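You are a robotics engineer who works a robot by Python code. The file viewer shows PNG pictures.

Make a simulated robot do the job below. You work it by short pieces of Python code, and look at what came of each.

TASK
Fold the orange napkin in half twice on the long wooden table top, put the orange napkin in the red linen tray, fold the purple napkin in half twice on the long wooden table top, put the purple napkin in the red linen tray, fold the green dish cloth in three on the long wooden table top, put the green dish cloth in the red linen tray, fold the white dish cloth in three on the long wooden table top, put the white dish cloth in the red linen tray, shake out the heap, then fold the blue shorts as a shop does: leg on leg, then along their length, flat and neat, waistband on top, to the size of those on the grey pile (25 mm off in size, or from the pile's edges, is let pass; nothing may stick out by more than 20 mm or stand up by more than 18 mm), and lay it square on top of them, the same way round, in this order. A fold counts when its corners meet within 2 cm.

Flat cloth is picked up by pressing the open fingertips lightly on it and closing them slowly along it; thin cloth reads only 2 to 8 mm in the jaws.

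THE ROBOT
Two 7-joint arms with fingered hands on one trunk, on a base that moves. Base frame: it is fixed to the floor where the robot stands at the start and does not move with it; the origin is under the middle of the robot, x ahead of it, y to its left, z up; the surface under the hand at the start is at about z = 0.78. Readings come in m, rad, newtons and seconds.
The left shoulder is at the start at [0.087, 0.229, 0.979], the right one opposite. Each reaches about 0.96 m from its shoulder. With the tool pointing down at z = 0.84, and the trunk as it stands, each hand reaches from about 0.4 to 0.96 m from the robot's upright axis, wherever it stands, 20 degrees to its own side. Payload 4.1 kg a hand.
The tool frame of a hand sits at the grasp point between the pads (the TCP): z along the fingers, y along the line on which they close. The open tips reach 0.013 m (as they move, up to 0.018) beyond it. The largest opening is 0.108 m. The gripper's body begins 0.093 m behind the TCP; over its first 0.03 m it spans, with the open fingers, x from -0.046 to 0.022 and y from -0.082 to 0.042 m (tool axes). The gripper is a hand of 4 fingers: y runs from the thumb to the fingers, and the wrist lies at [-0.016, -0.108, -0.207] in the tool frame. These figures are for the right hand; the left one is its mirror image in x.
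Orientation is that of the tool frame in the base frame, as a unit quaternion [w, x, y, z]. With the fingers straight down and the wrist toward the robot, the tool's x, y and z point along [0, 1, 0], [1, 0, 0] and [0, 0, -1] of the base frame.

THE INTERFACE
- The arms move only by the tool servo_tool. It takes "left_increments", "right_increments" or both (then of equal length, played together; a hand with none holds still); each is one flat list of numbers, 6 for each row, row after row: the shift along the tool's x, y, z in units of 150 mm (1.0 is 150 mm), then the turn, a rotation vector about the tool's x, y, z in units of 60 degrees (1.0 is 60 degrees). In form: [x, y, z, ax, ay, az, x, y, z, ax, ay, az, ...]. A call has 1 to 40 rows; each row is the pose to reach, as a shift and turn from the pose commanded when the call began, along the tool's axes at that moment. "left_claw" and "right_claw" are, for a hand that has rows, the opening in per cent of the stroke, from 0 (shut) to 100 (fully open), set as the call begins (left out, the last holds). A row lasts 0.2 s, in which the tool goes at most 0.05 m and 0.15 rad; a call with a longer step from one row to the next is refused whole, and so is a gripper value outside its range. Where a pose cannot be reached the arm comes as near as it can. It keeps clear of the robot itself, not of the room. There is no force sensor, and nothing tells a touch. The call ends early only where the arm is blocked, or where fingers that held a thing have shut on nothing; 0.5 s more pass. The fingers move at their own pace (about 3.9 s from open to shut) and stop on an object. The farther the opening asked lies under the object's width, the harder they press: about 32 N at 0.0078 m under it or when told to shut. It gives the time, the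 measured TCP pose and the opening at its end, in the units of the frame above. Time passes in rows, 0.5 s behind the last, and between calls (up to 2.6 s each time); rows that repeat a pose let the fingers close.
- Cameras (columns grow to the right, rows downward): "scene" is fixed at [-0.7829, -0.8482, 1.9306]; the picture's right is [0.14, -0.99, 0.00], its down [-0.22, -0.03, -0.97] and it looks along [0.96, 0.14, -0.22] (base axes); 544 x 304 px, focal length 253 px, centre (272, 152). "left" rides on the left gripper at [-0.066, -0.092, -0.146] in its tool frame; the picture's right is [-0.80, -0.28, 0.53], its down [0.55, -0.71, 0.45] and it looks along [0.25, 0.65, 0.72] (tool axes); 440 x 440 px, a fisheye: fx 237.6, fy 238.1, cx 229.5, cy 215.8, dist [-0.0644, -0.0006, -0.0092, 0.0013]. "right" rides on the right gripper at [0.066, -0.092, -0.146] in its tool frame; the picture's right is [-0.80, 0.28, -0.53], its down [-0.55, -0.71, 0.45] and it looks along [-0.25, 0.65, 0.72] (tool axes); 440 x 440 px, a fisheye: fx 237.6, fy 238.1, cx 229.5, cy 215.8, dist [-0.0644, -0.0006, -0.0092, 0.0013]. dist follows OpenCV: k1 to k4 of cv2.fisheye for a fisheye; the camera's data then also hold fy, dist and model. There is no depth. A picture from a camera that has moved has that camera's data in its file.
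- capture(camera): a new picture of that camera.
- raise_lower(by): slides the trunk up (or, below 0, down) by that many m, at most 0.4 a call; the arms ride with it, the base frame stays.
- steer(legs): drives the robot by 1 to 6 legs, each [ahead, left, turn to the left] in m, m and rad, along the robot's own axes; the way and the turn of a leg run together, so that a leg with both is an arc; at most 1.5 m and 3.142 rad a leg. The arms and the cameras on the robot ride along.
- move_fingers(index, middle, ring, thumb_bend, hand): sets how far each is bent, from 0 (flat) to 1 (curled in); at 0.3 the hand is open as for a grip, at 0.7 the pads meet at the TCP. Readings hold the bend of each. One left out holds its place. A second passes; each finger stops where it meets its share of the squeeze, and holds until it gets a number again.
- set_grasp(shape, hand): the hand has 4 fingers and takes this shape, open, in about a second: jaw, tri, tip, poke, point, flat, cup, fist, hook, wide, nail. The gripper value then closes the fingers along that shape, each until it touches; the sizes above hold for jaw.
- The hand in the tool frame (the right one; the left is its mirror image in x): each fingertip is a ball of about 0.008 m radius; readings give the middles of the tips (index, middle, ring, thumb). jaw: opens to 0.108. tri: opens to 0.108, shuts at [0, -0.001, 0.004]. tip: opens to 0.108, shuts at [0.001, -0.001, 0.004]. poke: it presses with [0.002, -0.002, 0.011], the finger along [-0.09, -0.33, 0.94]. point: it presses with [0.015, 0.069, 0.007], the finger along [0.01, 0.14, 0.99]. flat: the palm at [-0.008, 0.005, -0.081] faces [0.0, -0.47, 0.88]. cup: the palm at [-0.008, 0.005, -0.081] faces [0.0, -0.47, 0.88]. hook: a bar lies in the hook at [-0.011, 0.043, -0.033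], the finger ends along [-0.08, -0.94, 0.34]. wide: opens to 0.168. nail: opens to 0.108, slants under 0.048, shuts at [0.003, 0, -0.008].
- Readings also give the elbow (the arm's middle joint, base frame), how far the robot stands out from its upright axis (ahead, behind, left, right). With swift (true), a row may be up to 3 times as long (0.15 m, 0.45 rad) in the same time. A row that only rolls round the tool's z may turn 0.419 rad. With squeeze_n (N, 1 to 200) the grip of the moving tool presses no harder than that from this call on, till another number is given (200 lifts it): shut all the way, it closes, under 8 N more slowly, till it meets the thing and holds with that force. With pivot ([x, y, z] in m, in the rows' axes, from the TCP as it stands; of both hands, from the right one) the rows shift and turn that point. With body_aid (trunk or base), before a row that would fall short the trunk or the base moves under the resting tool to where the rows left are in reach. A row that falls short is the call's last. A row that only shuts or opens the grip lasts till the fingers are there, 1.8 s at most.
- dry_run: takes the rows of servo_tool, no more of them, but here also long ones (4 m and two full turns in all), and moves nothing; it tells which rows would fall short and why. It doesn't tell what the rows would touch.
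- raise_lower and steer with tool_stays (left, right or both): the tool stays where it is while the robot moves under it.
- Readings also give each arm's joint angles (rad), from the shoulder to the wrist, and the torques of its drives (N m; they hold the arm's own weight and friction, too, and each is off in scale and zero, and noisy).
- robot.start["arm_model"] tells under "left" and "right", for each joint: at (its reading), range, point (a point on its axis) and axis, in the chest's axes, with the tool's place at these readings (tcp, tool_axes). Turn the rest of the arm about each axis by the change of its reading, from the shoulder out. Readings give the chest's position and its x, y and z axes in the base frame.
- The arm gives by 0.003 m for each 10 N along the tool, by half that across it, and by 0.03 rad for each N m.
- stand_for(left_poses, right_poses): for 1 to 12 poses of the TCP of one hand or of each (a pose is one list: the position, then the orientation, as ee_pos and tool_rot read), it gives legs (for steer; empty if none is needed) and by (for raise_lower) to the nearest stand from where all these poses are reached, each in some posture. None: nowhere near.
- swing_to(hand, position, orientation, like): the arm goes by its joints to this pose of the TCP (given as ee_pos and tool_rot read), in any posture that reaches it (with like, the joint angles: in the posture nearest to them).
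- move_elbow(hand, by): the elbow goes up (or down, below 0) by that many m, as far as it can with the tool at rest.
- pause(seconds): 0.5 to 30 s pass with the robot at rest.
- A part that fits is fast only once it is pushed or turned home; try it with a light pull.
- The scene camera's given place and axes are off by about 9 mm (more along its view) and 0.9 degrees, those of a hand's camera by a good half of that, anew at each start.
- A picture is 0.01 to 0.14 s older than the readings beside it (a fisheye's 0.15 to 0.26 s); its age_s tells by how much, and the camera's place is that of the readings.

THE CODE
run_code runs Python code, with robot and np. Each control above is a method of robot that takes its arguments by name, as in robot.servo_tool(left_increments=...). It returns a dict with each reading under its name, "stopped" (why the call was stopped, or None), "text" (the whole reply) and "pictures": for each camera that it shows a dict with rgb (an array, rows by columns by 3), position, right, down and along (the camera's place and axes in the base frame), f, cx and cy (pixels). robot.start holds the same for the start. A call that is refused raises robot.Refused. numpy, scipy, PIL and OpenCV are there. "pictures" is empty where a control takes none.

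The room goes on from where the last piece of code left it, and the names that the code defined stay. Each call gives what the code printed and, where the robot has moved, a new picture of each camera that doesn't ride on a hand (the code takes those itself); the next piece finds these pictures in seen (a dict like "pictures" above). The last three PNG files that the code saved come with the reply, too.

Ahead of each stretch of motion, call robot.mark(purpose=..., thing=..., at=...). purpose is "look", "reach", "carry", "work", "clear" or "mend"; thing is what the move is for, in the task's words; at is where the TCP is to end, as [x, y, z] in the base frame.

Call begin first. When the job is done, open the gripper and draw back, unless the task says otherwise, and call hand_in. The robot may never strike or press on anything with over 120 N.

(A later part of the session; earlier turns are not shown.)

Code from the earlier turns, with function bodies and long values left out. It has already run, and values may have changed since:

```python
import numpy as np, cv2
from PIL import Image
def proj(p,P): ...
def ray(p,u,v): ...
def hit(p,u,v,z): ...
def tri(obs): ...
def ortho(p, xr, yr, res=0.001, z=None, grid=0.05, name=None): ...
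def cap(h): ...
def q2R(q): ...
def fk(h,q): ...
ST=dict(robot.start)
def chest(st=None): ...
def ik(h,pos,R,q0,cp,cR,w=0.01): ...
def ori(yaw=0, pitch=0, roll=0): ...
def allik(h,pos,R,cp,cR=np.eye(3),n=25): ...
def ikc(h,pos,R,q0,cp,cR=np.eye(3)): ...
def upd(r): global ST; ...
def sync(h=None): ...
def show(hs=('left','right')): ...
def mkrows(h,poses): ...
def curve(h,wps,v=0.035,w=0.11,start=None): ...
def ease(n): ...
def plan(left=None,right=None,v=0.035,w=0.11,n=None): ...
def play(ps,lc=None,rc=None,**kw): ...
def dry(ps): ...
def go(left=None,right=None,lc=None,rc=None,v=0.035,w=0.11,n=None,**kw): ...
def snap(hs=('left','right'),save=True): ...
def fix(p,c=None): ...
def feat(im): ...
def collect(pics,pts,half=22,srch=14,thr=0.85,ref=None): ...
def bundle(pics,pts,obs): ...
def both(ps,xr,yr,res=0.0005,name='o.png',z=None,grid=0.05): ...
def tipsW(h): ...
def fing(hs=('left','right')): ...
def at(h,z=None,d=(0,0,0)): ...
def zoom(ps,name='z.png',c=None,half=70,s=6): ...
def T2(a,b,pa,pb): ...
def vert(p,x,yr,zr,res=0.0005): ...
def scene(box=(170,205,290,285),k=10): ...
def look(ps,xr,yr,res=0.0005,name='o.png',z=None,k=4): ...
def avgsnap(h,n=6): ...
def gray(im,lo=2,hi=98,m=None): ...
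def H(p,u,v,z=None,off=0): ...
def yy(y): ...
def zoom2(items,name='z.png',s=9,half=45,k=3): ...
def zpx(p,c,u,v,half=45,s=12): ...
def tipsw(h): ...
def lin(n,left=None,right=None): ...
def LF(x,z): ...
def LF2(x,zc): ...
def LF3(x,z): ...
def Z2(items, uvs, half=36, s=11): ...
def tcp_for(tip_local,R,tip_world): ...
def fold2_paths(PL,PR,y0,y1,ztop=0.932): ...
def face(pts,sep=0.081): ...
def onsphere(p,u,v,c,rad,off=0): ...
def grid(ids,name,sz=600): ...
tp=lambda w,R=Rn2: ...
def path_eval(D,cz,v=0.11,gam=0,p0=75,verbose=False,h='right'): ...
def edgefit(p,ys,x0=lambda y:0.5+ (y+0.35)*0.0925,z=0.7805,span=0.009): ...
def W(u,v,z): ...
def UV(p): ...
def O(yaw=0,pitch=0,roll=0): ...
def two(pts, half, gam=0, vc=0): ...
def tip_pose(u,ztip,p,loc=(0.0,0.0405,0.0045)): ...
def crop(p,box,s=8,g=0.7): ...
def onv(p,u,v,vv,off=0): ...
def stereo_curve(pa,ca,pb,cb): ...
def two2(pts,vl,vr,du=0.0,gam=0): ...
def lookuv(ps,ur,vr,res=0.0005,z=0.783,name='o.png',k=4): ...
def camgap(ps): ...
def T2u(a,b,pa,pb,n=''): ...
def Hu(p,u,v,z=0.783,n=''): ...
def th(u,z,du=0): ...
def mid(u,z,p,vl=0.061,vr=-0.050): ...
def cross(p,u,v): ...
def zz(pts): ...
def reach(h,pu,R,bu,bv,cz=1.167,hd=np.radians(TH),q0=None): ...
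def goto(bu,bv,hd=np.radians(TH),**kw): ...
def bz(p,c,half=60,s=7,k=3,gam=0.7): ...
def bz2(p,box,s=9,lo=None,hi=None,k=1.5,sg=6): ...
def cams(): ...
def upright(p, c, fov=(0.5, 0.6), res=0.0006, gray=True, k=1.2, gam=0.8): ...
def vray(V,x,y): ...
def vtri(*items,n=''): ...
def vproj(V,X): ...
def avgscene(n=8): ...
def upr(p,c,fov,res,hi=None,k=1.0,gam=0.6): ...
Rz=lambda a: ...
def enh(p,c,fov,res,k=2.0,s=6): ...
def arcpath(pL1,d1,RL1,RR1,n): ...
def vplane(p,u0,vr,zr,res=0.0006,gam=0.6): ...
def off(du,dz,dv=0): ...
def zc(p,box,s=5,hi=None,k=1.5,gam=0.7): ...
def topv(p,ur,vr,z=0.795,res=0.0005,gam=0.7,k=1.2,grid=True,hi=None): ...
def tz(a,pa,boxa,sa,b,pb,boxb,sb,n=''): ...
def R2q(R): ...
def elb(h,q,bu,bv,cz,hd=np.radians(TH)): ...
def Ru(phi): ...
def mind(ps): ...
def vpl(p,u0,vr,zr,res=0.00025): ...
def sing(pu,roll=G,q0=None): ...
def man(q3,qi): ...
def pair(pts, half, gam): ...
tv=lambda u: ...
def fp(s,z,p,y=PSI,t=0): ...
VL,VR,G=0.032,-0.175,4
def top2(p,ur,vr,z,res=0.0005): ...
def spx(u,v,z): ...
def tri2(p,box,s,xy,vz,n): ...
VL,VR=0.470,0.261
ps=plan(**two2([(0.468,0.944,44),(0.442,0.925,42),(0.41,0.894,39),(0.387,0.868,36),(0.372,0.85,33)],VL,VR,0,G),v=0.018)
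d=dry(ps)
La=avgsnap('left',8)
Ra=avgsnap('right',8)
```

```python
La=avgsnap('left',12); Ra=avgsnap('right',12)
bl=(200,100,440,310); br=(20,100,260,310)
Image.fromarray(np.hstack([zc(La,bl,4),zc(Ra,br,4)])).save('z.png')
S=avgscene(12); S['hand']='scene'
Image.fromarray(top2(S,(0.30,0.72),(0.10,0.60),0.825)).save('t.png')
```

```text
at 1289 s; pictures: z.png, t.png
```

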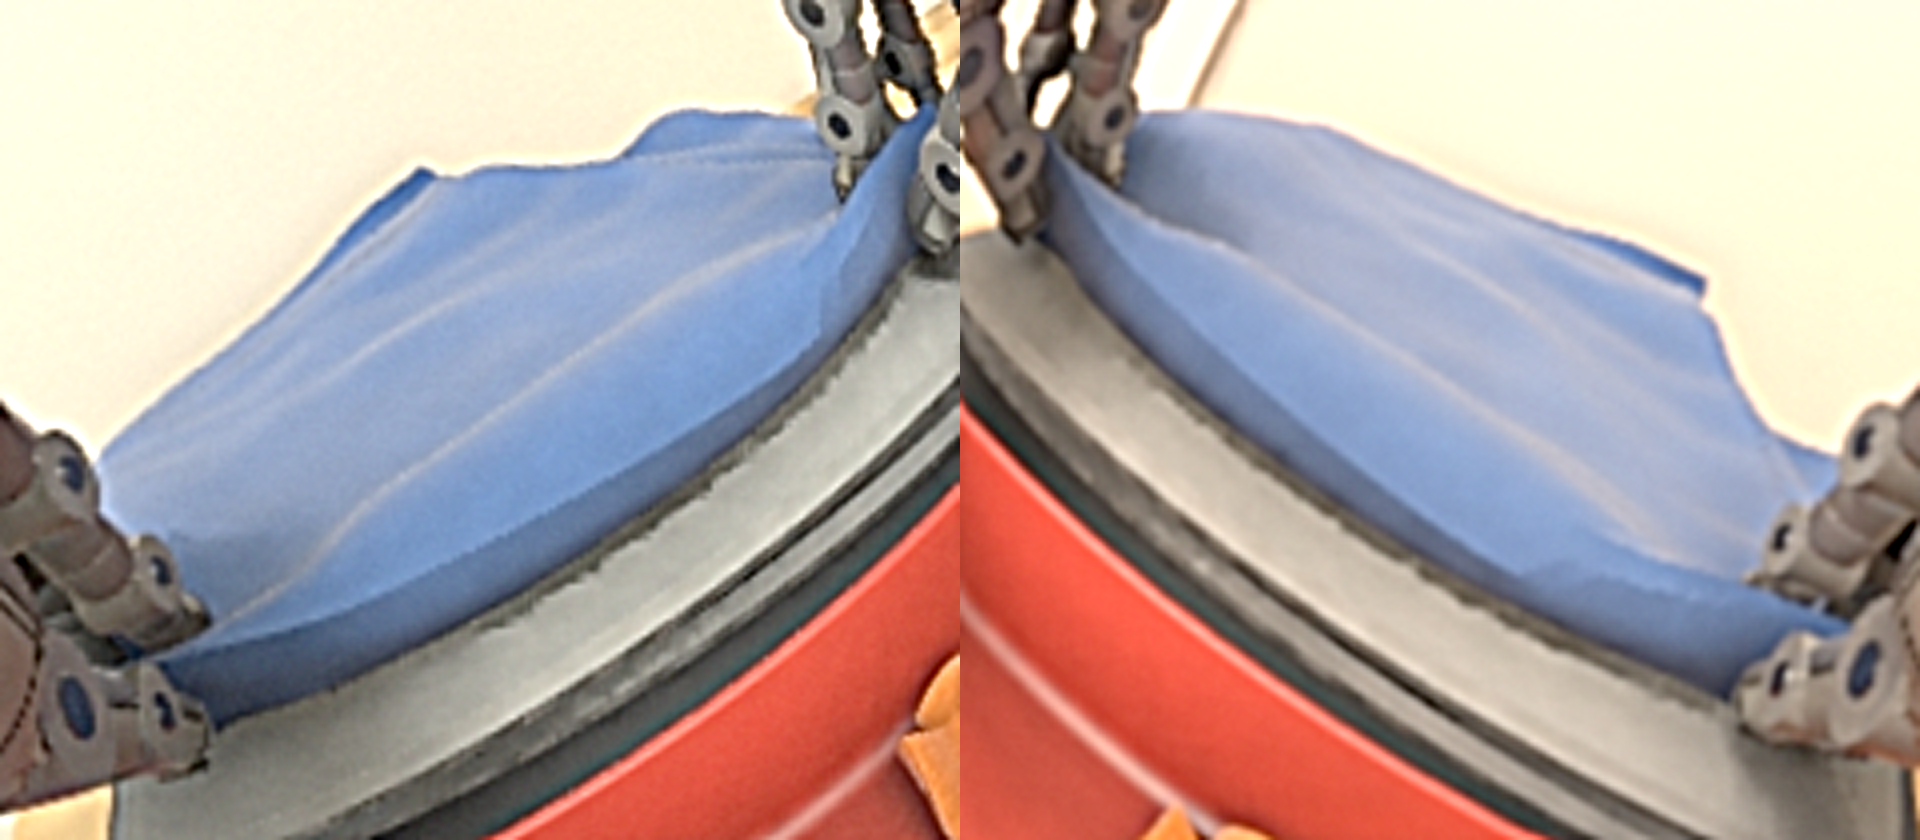

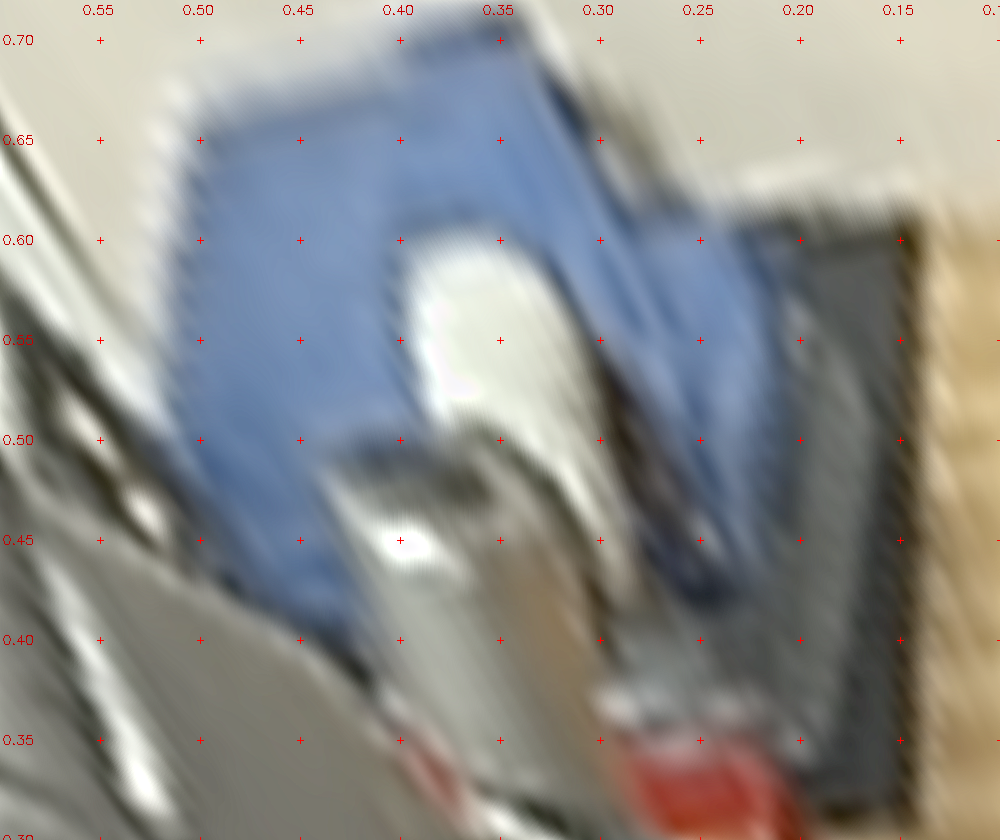

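```python
tz(La,(421,168),bl,4,Ra,(1705-960,277),br,4,'band right tip')
tz(La,(437,179),bl,4,Ra,(1698-960,303),br,4,'band right base')
tz(La,(622,156),bl,4,Ra,(1765-960,427),br,4,'notch')
tz(La,(822,333),bl,4,Ra,(1510-960,577),br,4,'apex mark')
tz(La,(100,458),bl,4,Ra,(1325-960,127),br,4,'band left?')
print(np.round(UV(La['position']),3),np.round(UV(Ra['position']),3))
```

```text
band right tip [0.6193 0.3162 0.8575] 0.0012
band right base [0.6182 0.3125 0.848 ] 0.0006
notch [0.5112 0.2724 0.8443] 0.0005
apex mark [0.3531 0.3192 0.8395] 0.0001
band left? [0.585  0.4993 0.8333] 0.0018
[0.214 0.414 0.926] [0.214 0.317 0.927]
at 1289 s; pictures: none, as the robot has not moved
```

```python
P=two2([(0.362,0.85,29)],VL,VR,0,G); ps=lin(3,left=P['left'][0],right=P['right'][0])
r=play(ps); print(r['stopped']); show()
La=avgsnap('left',10); Ra=avgsnap('right',10)
Image.fromarray(np.vstack([vpl(La,0.345,(0.54,0.16),(0.88,0.77),0.00022),vpl(Ra,0.345,(0.54,0.16),(0.88,0.77),0.00022)])).save('v.png')
Image.fromarray(np.hstack([zc(La,bl,4),zc(Ra,br,4)])).save('z.png')
```

```text
None
left pos [0.9084, 0.1544, 0.8502] err [-0.0005  0.0001  0.0002] [-0.005 -0.001 -0.004] w 0.0 q [ 0.5   0.48 -0.93  1.66 -0.39 -0.98  1.35] el [0.515, 0.473, 0.948]
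right pos [0.8896, -0.0541, 0.85] err [ 0.0002 -0.0003  0.    ] [ 0.001 -0.     0.002] w 0.0 q [ 0.46  0.48 -0.87  1.68 -0.38 -0.96  1.3 ] el [0.432, -0.279, 0.942]
at 1291 s; pictures: scene, v.png, z.png
```

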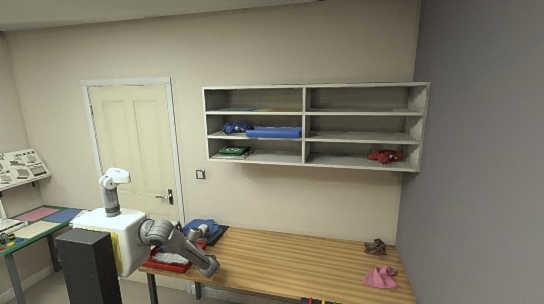

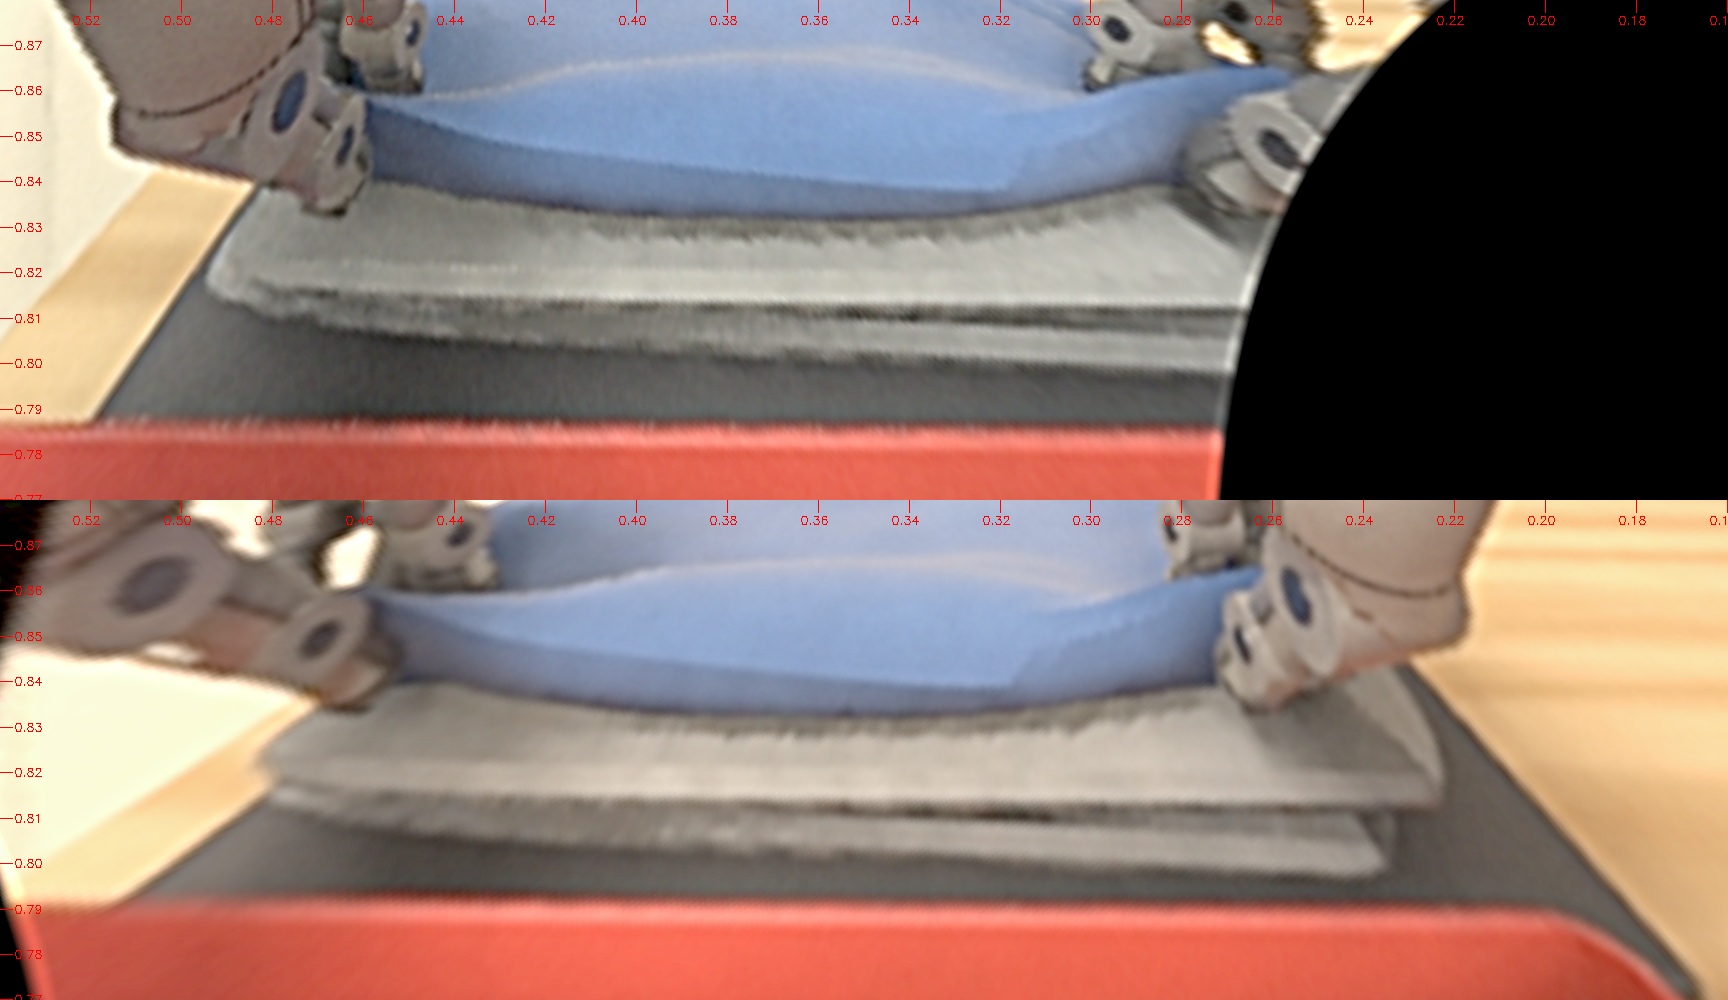

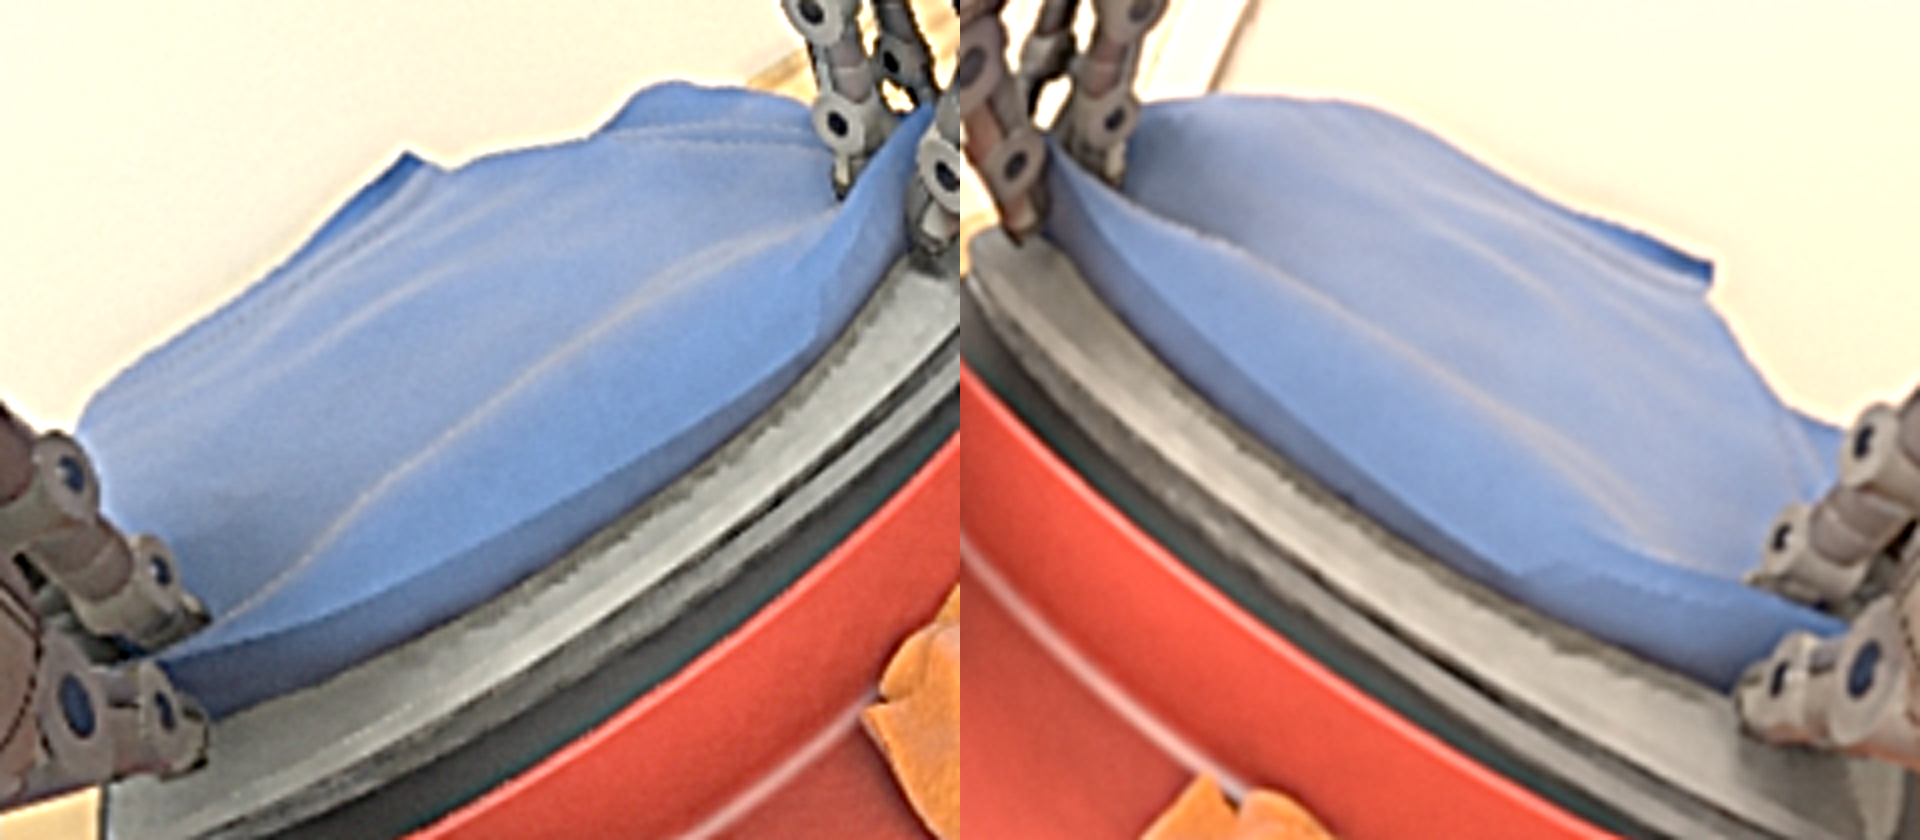

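```python
robot.mark(purpose='clear',thing='blue shorts',at=[float(x) for x in W(0.33,0.365,0.93)])
P=two2([(0.353,0.855,25)],VL,VR,0,G); ps=lin(7,left=P['left'][0],right=P['right'][0])
r=play(ps,35,35); print(r['stopped'],ST['left_grip_width'],ST['right_grip_width'])
ps=plan(**two2([(0.343,0.868,22),(0.33,0.90,20)],VL,VR,0,G),v=0.015)
r=play(ps); print(r['stopped']); show()
La=avgsnap('left',10); Ra=avgsnap('right',10); cams()
Image.fromarray(np.hstack([top2(La,(0.30,0.70),(0.12,0.58),0.84),top2(Ra,(0.30,0.70),(0.12,0.58),0.84)])).save('t.png')
```

```text
None 0.0388 0.0398
None
left pos [0.8766, 0.1569, 0.9007] err [-0.0004 -0.0003  0.0007] [ 0.001 -0.     0.002] w 0.0388 q [ 0.57  0.53 -0.91  1.9  -0.1  -1.27  1.21] el [0.538, 0.484, 0.971]
right pos [0.8578, -0.0515, 0.9004] err [ 0.0002 -0.0007  0.0004] [-0.004 -0.002  0.003] w 0.0398 q [ 0.53  0.54 -0.86  1.92 -0.09 -1.24  1.16] el [0.453, -0.298, 0.966]
at 1295 s; pictures: scene, cams.png, t.png
```

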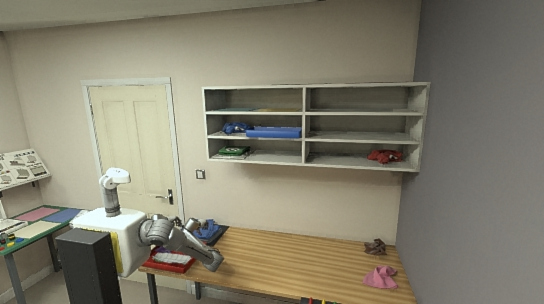

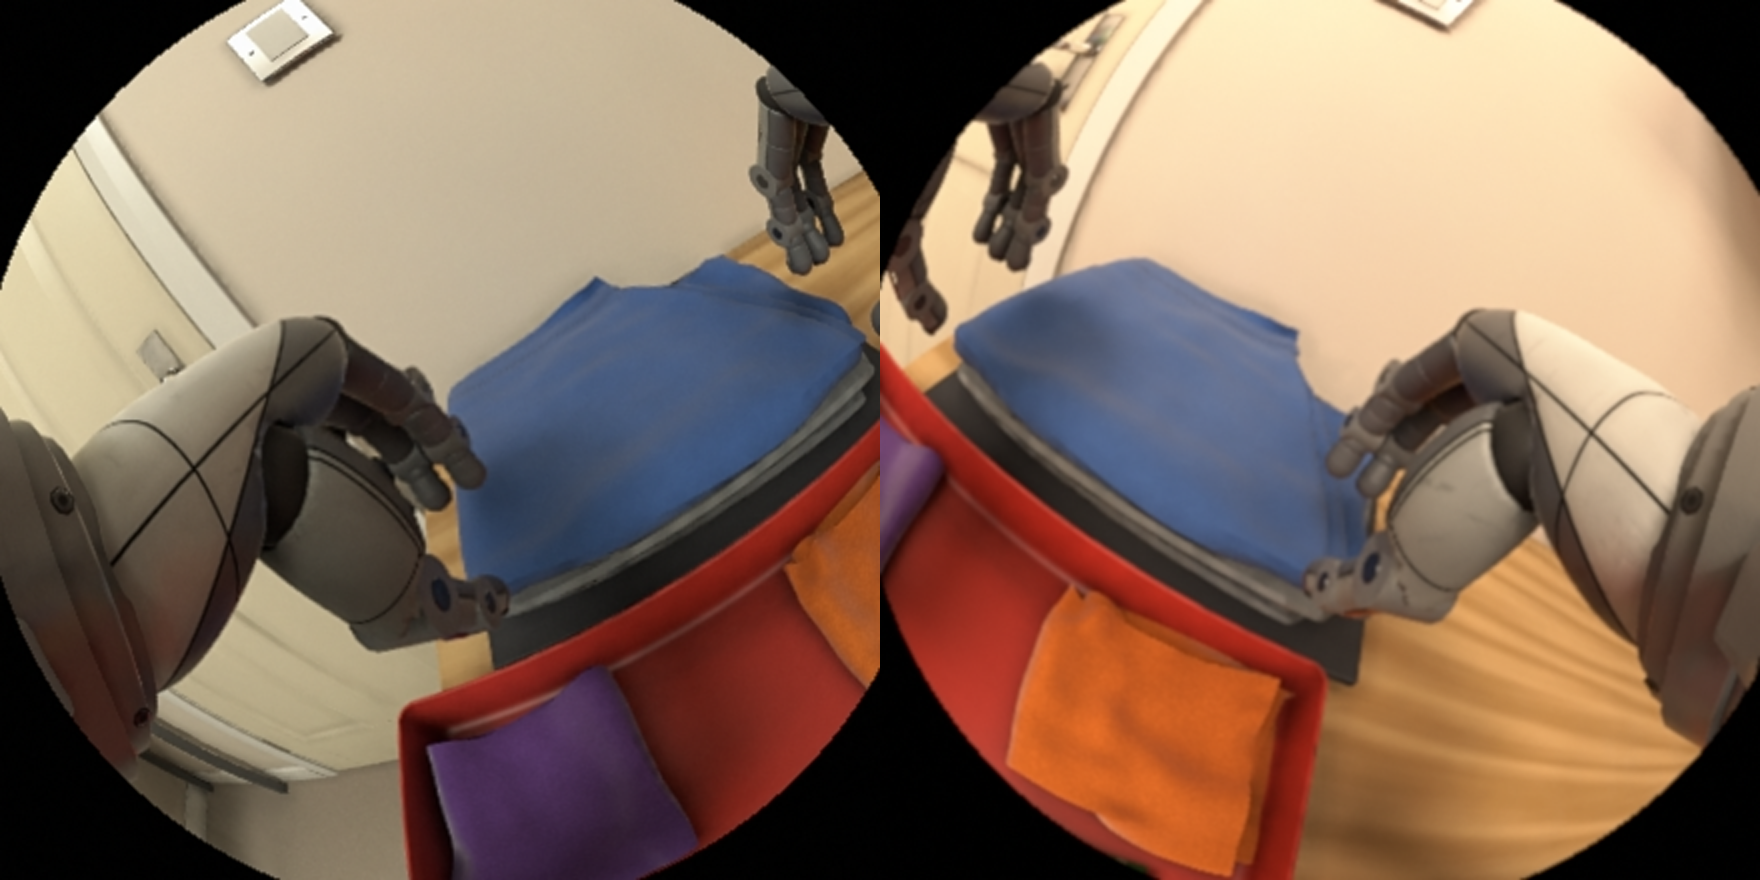

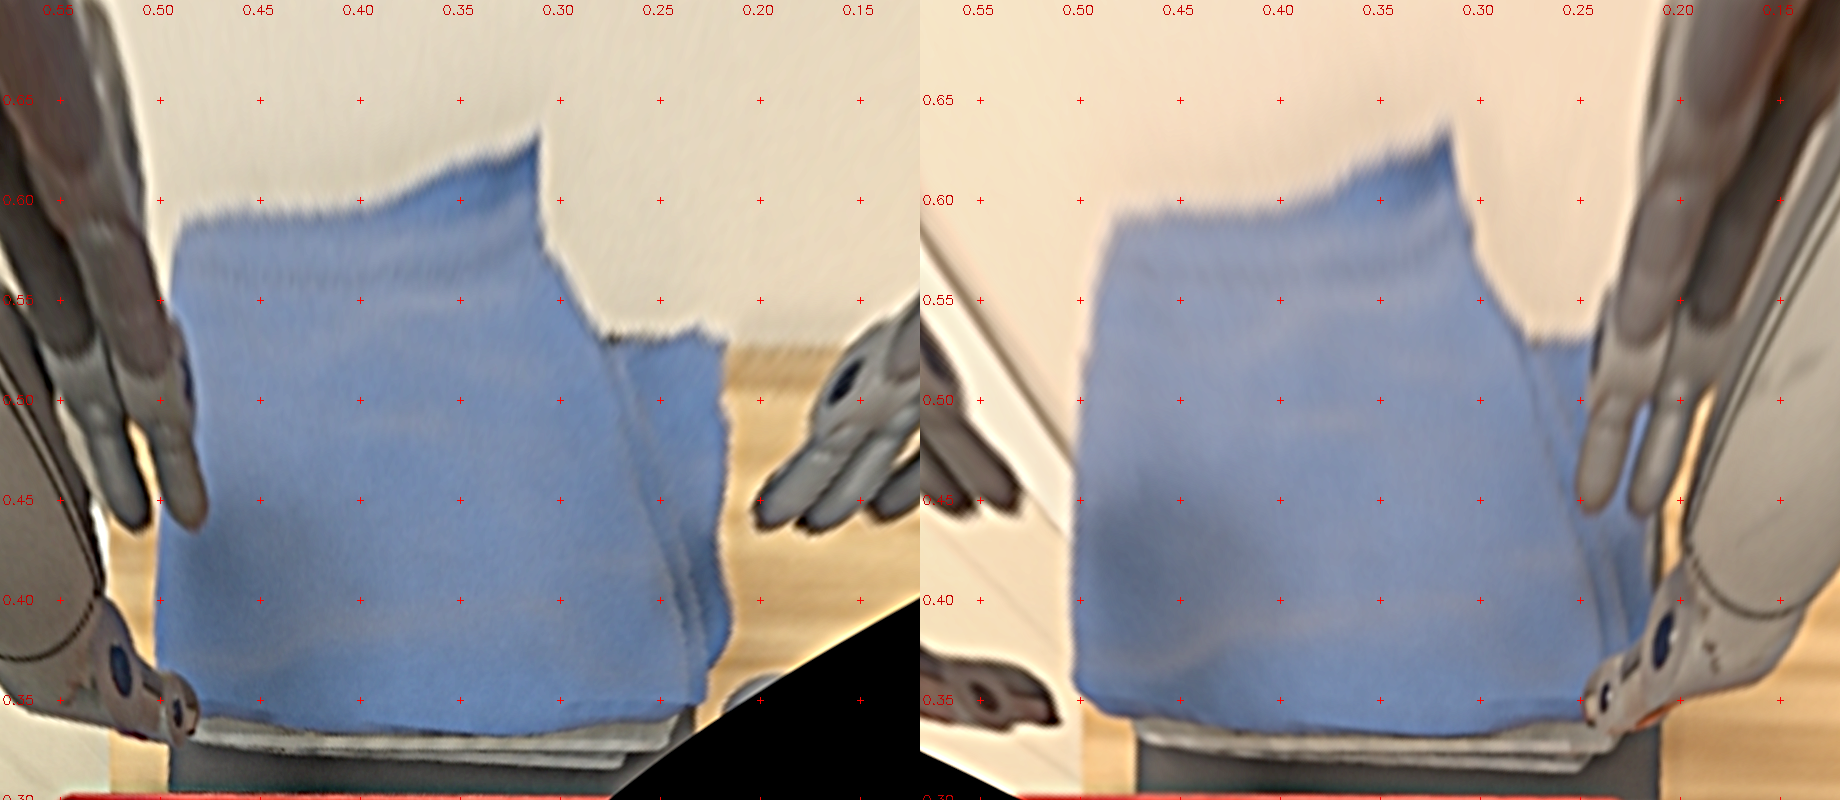

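```python
def avgf(h,n=30):
    ps_=[robot.capture(camera=h)['pictures'][h] for i in range(n)]
    p=ps_[-1]; p['f']=np.mean([q['rgb'].astype(np.float32) for q in ps_],0); p['rgb']=p['f'].round().astype(np.uint8); p['hand']=h; p['tcp']=np.array(ST[h+'_ee_pos']); p['R']=q2R(ST[h+'_tool_rot']); return p
def orth(p,ur,vr,z,res):
    us=np.arange(ur[1],ur[0],-res); vs=np.arange(vr[1],vr[0],-res); Vv,Uu=np.meshgrid(vs,us)
    o=W(0,0,z); P=o+Uu[...,None]*(W(1,0,z)-o)+Vv[...,None]*(W(0,1,z)-o)
    uv=proj(fix(p),P).astype(np.float32); return cv2.remap(np.log(p['f'].sum(2)+1).astype(np.float32),uv[...,0],uv[...,1],cv2.INTER_CUBIC)
def sweep(A,B,ur,vr,zs,res=0.001,s1=0.003,s2=0.008):
    out=[]
    for z in zs:
        a=orth(A,ur,vr,z,res); b=orth(B,ur,vr,z,res); g=lambda x,s:cv2.GaussianBlur(x,(0,0),s/res)
        a=g(a,0.0007)-g(a,s1); b=g(b,0.0007)-g(b,s1)
        out.append(g(a*b,s2)/np.sqrt(g(a*a,s2)*g(b*b,s2)+1e-14))
    return np.array(out)
def hmap(A,B,ur,vr,zs,name='h.png',thr=0.5,**k):
    C=sweep(A,B,ur,vr,zs,**k); Z=zs[C.argmax(0)]; c=C.max(0); res=0.001
    im=cv2.applyColorMap(np.clip((Z-zs[0])/(zs[-1]-zs[0])*255,0,255).astype(np.uint8),cv2.COLORMAP_TURBO)[...,::-1].copy(); im[c<thr]=60
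    im=cv2.resize(im,None,fx=3,fy=3,interpolation=cv2.INTER_NEAREST)
    for i in range(10,Z.shape[0],20):
        for j in range(10,Z.shape[1],20):
            if c[i,j]>thr: cv2.putText(im,'%d'%round(Z[i,j]*1000-800),(3*j-10,3*i+5),0,0.5,(0,0,0),2); cv2.putText(im,'%d'%round(Z[i,j]*1000-800),(3*j-10,3*i+5),0,0.5,(255,255,255),1)
    t=topv(A,ur,vr,0.843,res/3); hh=min(len(t),len(im))
    Image.fromarray(np.hstack([im[:hh],t[:hh]])).save(name); return Z,c
La=avgf('left'); Ra=avgf('right')
Z,c=hmap(La,Ra,(0.32,0.64),(0.19,0.52),np.arange(0.81,0.8751,0.001))
```

```text
Traceback (most recent call last):
  File "code459", line 16, in hmap
    C=sweep(A,B,ur,vr,zs,**k); Z=zs[C.argmax(0)]; c=C.max(0); res=0.001
  File "code459", line 11, in sweep
    a=orth(A,ur,vr,z,res); b=orth(B,ur,vr,z,res); g=lambda x,s:cv2.GaussianBlur(x,(0,0),s/res)
  File "code459", line 7, in orth
    uv=proj(fix(p),P).astype(np.float32); return cv2.remap(np.log(p['f'].sum(2)+1).astype(np.float32),uv[...,0],uv[...,1],cv2.INTER_CUBIC)
       ~~~~^^^^^^^^^^
  File "code2", line 9, in proj
    u=p['cx']+p['f']*td*x/r; v=p['cy']+p['fy']*td*y/r
              ~~~~~~^~~
ValueError: operands could not be broadcast together with shapes (440,440,3) (320,330)
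at 1295 s; pictures: none, as the robot has not moved
```

```python
def avgf(h,n=30):
    ps_=[robot.capture(camera=h)['pictures'][h] for i in range(n)]
    p=ps_[-1]; p['fl']=np.mean([q['rgb'].astype(np.float32) for q in ps_],0); p['rgb']=p['fl'].round().astype(np.uint8); p['hand']=h; p['tcp']=np.array(ST[h+'_ee_pos']); p['R']=q2R(ST[h+'_tool_rot']); return p
def orth(p,ur,vr,z,res):
    us=np.arange(ur[1],ur[0],-res); vs=np.arange(vr[1],vr[0],-res); Vv,Uu=np.meshgrid(vs,us)
    o=W(0,0,z); P=o+Uu[...,None]*(W(1,0,z)-o)+Vv[...,None]*(W(0,1,z)-o)
    uv=proj(fix(p),P).astype(np.float32); return cv2.remap(np.log(p['fl'].sum(2)+1).astype(np.float32),uv[...,0],uv[...,1],cv2.INTER_CUBIC)
La=avgf('left'); Ra=avgf('right')
Z,c=hmap(La,Ra,(0.32,0.64),(0.19,0.52),np.arange(0.81,0.8751,0.001))
```

```text
at 1295 s; pictures: h.png
```

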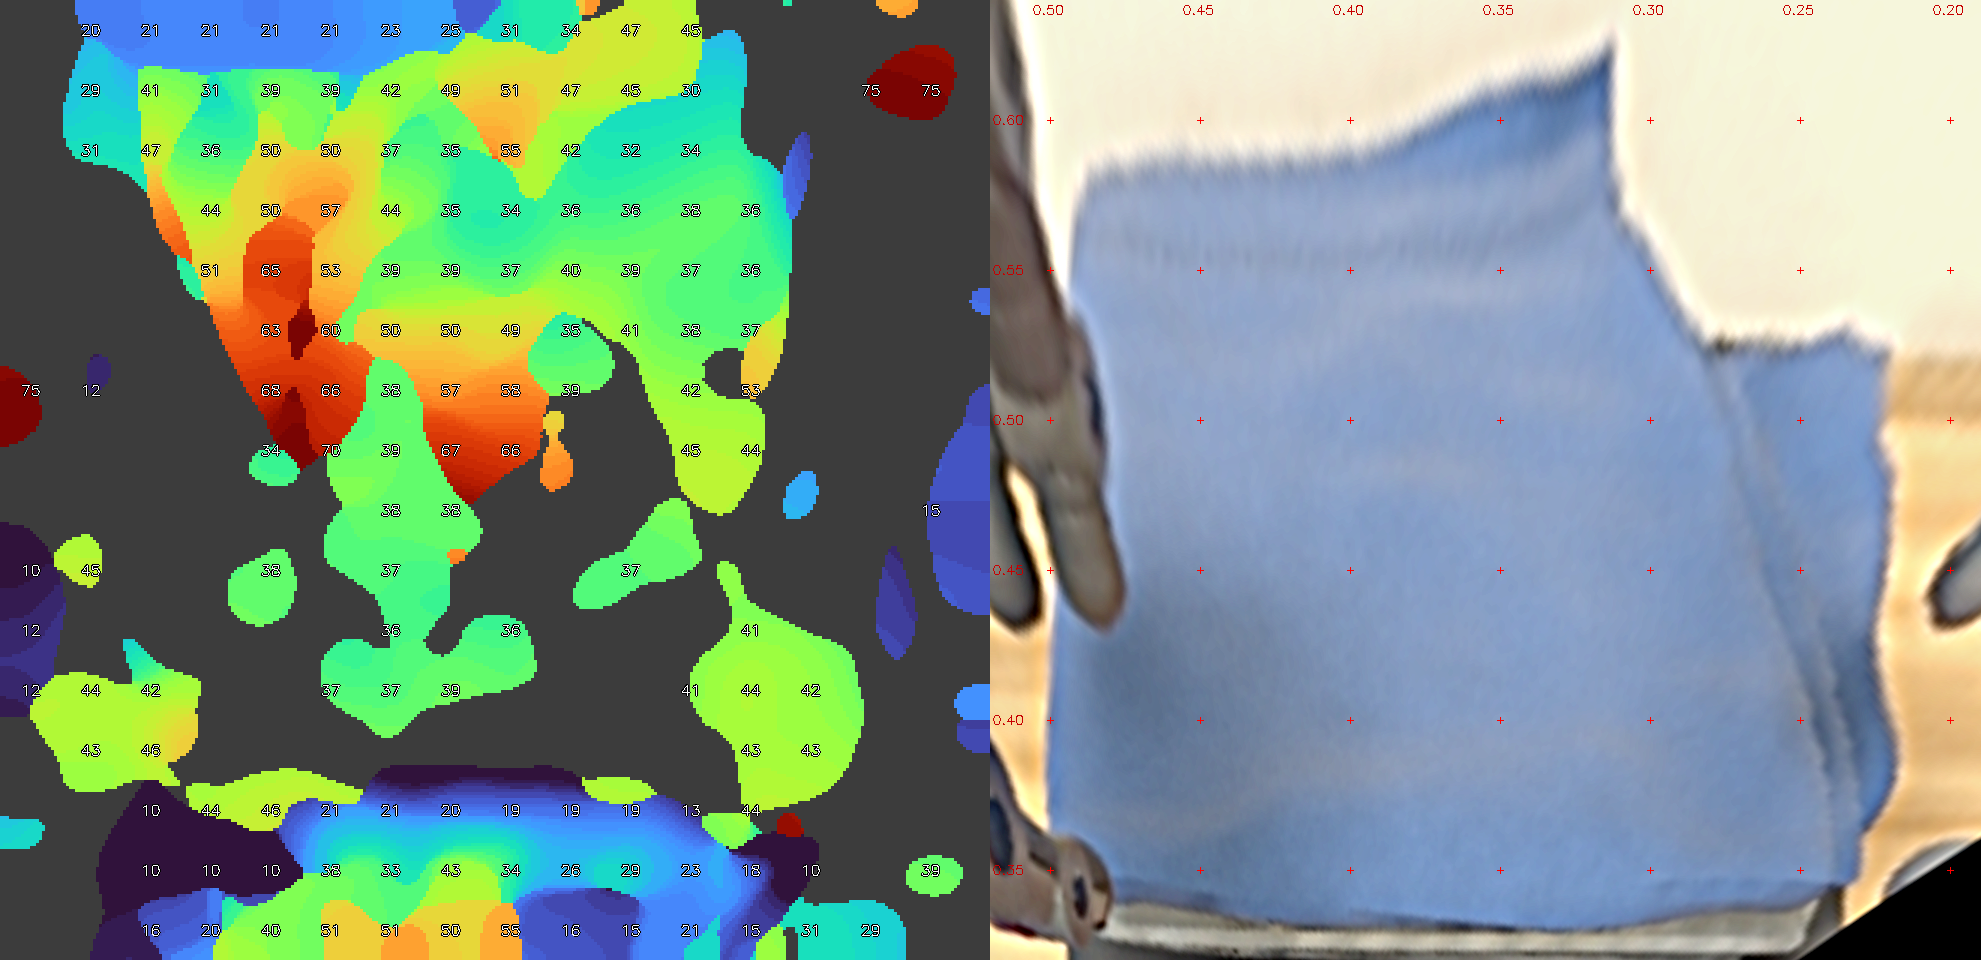

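```python
def prep(p,s=1.6):
    f=p['fl']; m=((f[...,2]>f[...,0]+6)).astype(np.uint8); m=cv2.erode(m,np.ones((5,5),np.uint8)).astype(np.float32)
    g=np.log(f.sum(2)+1).astype(np.float32); b=cv2.GaussianBlur(g*m,(0,0),s)/(cv2.GaussianBlur(m,(0,0),s)+1e-6); h=(g-b)*m
    sd=np.sqrt(cv2.GaussianBlur(h*h,(0,0),3)/(cv2.GaussianBlur(m,(0,0),3)+1e-6)+1e-8); p['hp']=(h/sd).astype(np.float32); p['m']=m
def orth2(p,ur,vr,z,res):
    us=np.arange(ur[1],ur[0],-res); vs=np.arange(vr[1],vr[0],-res); Vv,Uu=np.meshgrid(vs,us)
    o=W(0,0,z); P=o+Uu[...,None]*(W(1,0,z)-o)+Vv[...,None]*(W(0,1,z)-o)
    uv=proj(fix(p),P).astype(np.float32); return cv2.remap(p['hp'],uv[...,0],uv[...,1],cv2.INTER_CUBIC),cv2.remap(p['m'],uv[...,0],uv[...,1],cv2.INTER_LINEAR)
def sweep(A,B,ur,vr,zs,res=0.001,s=1.6,s2=0.007):
    prep(A,s); prep(B,s); out=[]; g=lambda x:cv2.GaussianBlur(x,(0,0),s2/res)
    for z in zs:
        a,ma=orth2(A,ur,vr,z,res); b,mb=orth2(B,ur,vr,z,res); m=ma*mb
        out.append(g(a*b*m)/np.sqrt(g(a*a*m)*g(b*b*m)+1e-4)*(g(m)>0.3))
    return np.array(out)
Z,c=hmap(La,Ra,(0.32,0.64),(0.19,0.52),np.arange(0.82,0.8701,0.001),thr=0.35,s=1.8)
```

```text
at 1295 s; pictures: h.png
```

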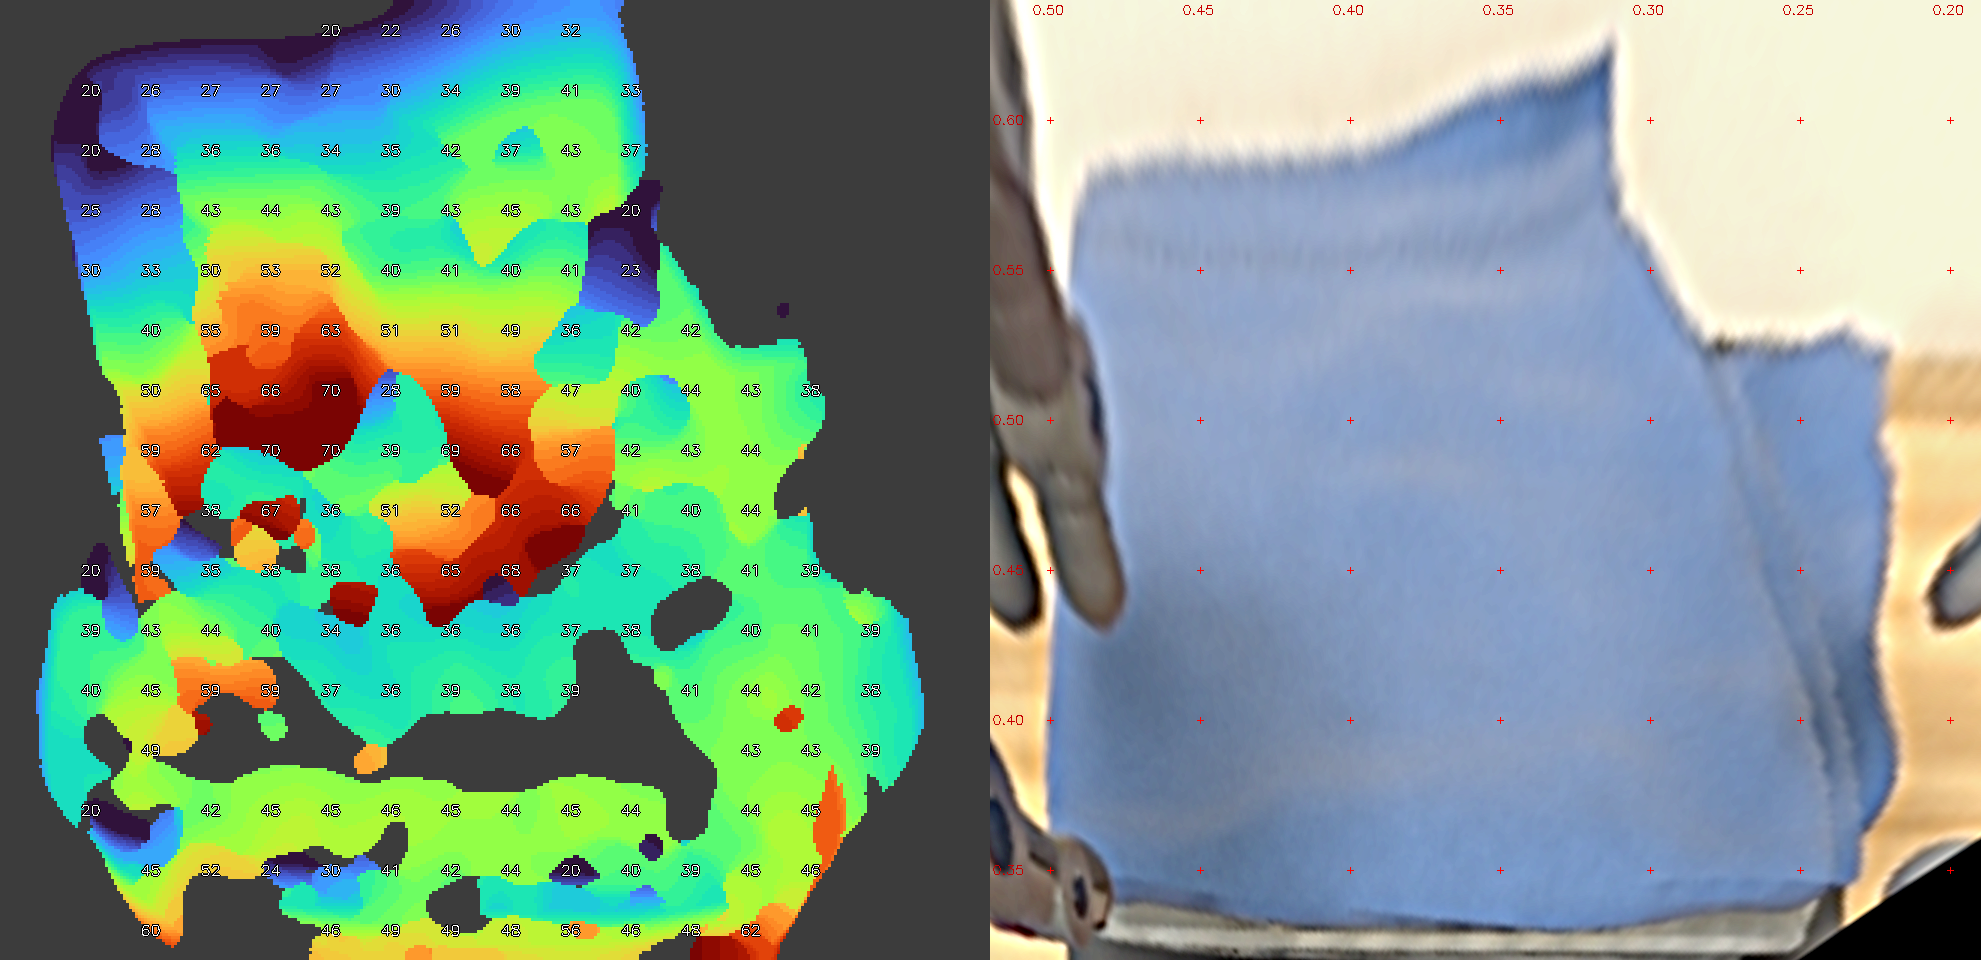

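```python
robot.mark(purpose='reach',thing='blue shorts (raised corner of the waistband)',at=[float(x) for x in W(0.57,0.32,0.85)])
ps=plan(left=[(W(0.53,0.475,0.905),O(0,10,-7))],right=[(W(0.53,0.30,0.905),O(0,10,7))],v=0.035)
print(camgap(ps)); d=dry(ps)
if 'every row is in reach' in d['text']:
    r=play(ps); print(r['stopped']); show()
La1,Ra1=La,Ra
La=avgf('left'); Ra=avgf('right'); cams()
Z,c=hmap(La,Ra,(0.32,0.64),(0.19,0.52),np.arange(0.82,0.8701,0.001),thr=0.35,s=1.8)
Image.fromarray(np.hstack([top2(La,(0.30,0.68),(0.14,0.56),0.84,0.00045),top2(Ra,(0.30,0.68),(0.14,0.56),0.84,0.00045)])).save('t.png')
```

```text
0.07956975625764852
every row is in reach
left fingertips at the last pose, as now bent (base frame): [[1.101, 0.132, 0.907], [1.104, 0.151, 0.905], [1.106, 0.168, 0.906], [1.05, 0.148, 0.897]]
right fingertips at the last pose, as now bent (base frame): [[1.087, -0.025, 0.907], [1.087, -0.041, 0.905], [1.085, -0.06, 0.906], [1.035, -0.03, 0.897]]
None
left pos [1.0761, 0.1438, 0.9054] err [-0.0005  0.0002  0.0004] [0.002 0.004 0.003] w 0.0388 q [ 1.    0.38 -0.87  1.09  0.43 -0.92  0.95] el [0.649, 0.384, 1.074]
right pos [1.0607, -0.0309, 0.9047] err [ 0.0004 -0.0003 -0.0003] [ 0.001 -0.     0.001] w 0.0394 q [ 1.    0.31 -0.82  1.04  0.38 -0.93  0.93] el [0.596, -0.188, 1.068]
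at 1297 s; pictures: scene, cams.png, h.png, t.png
```

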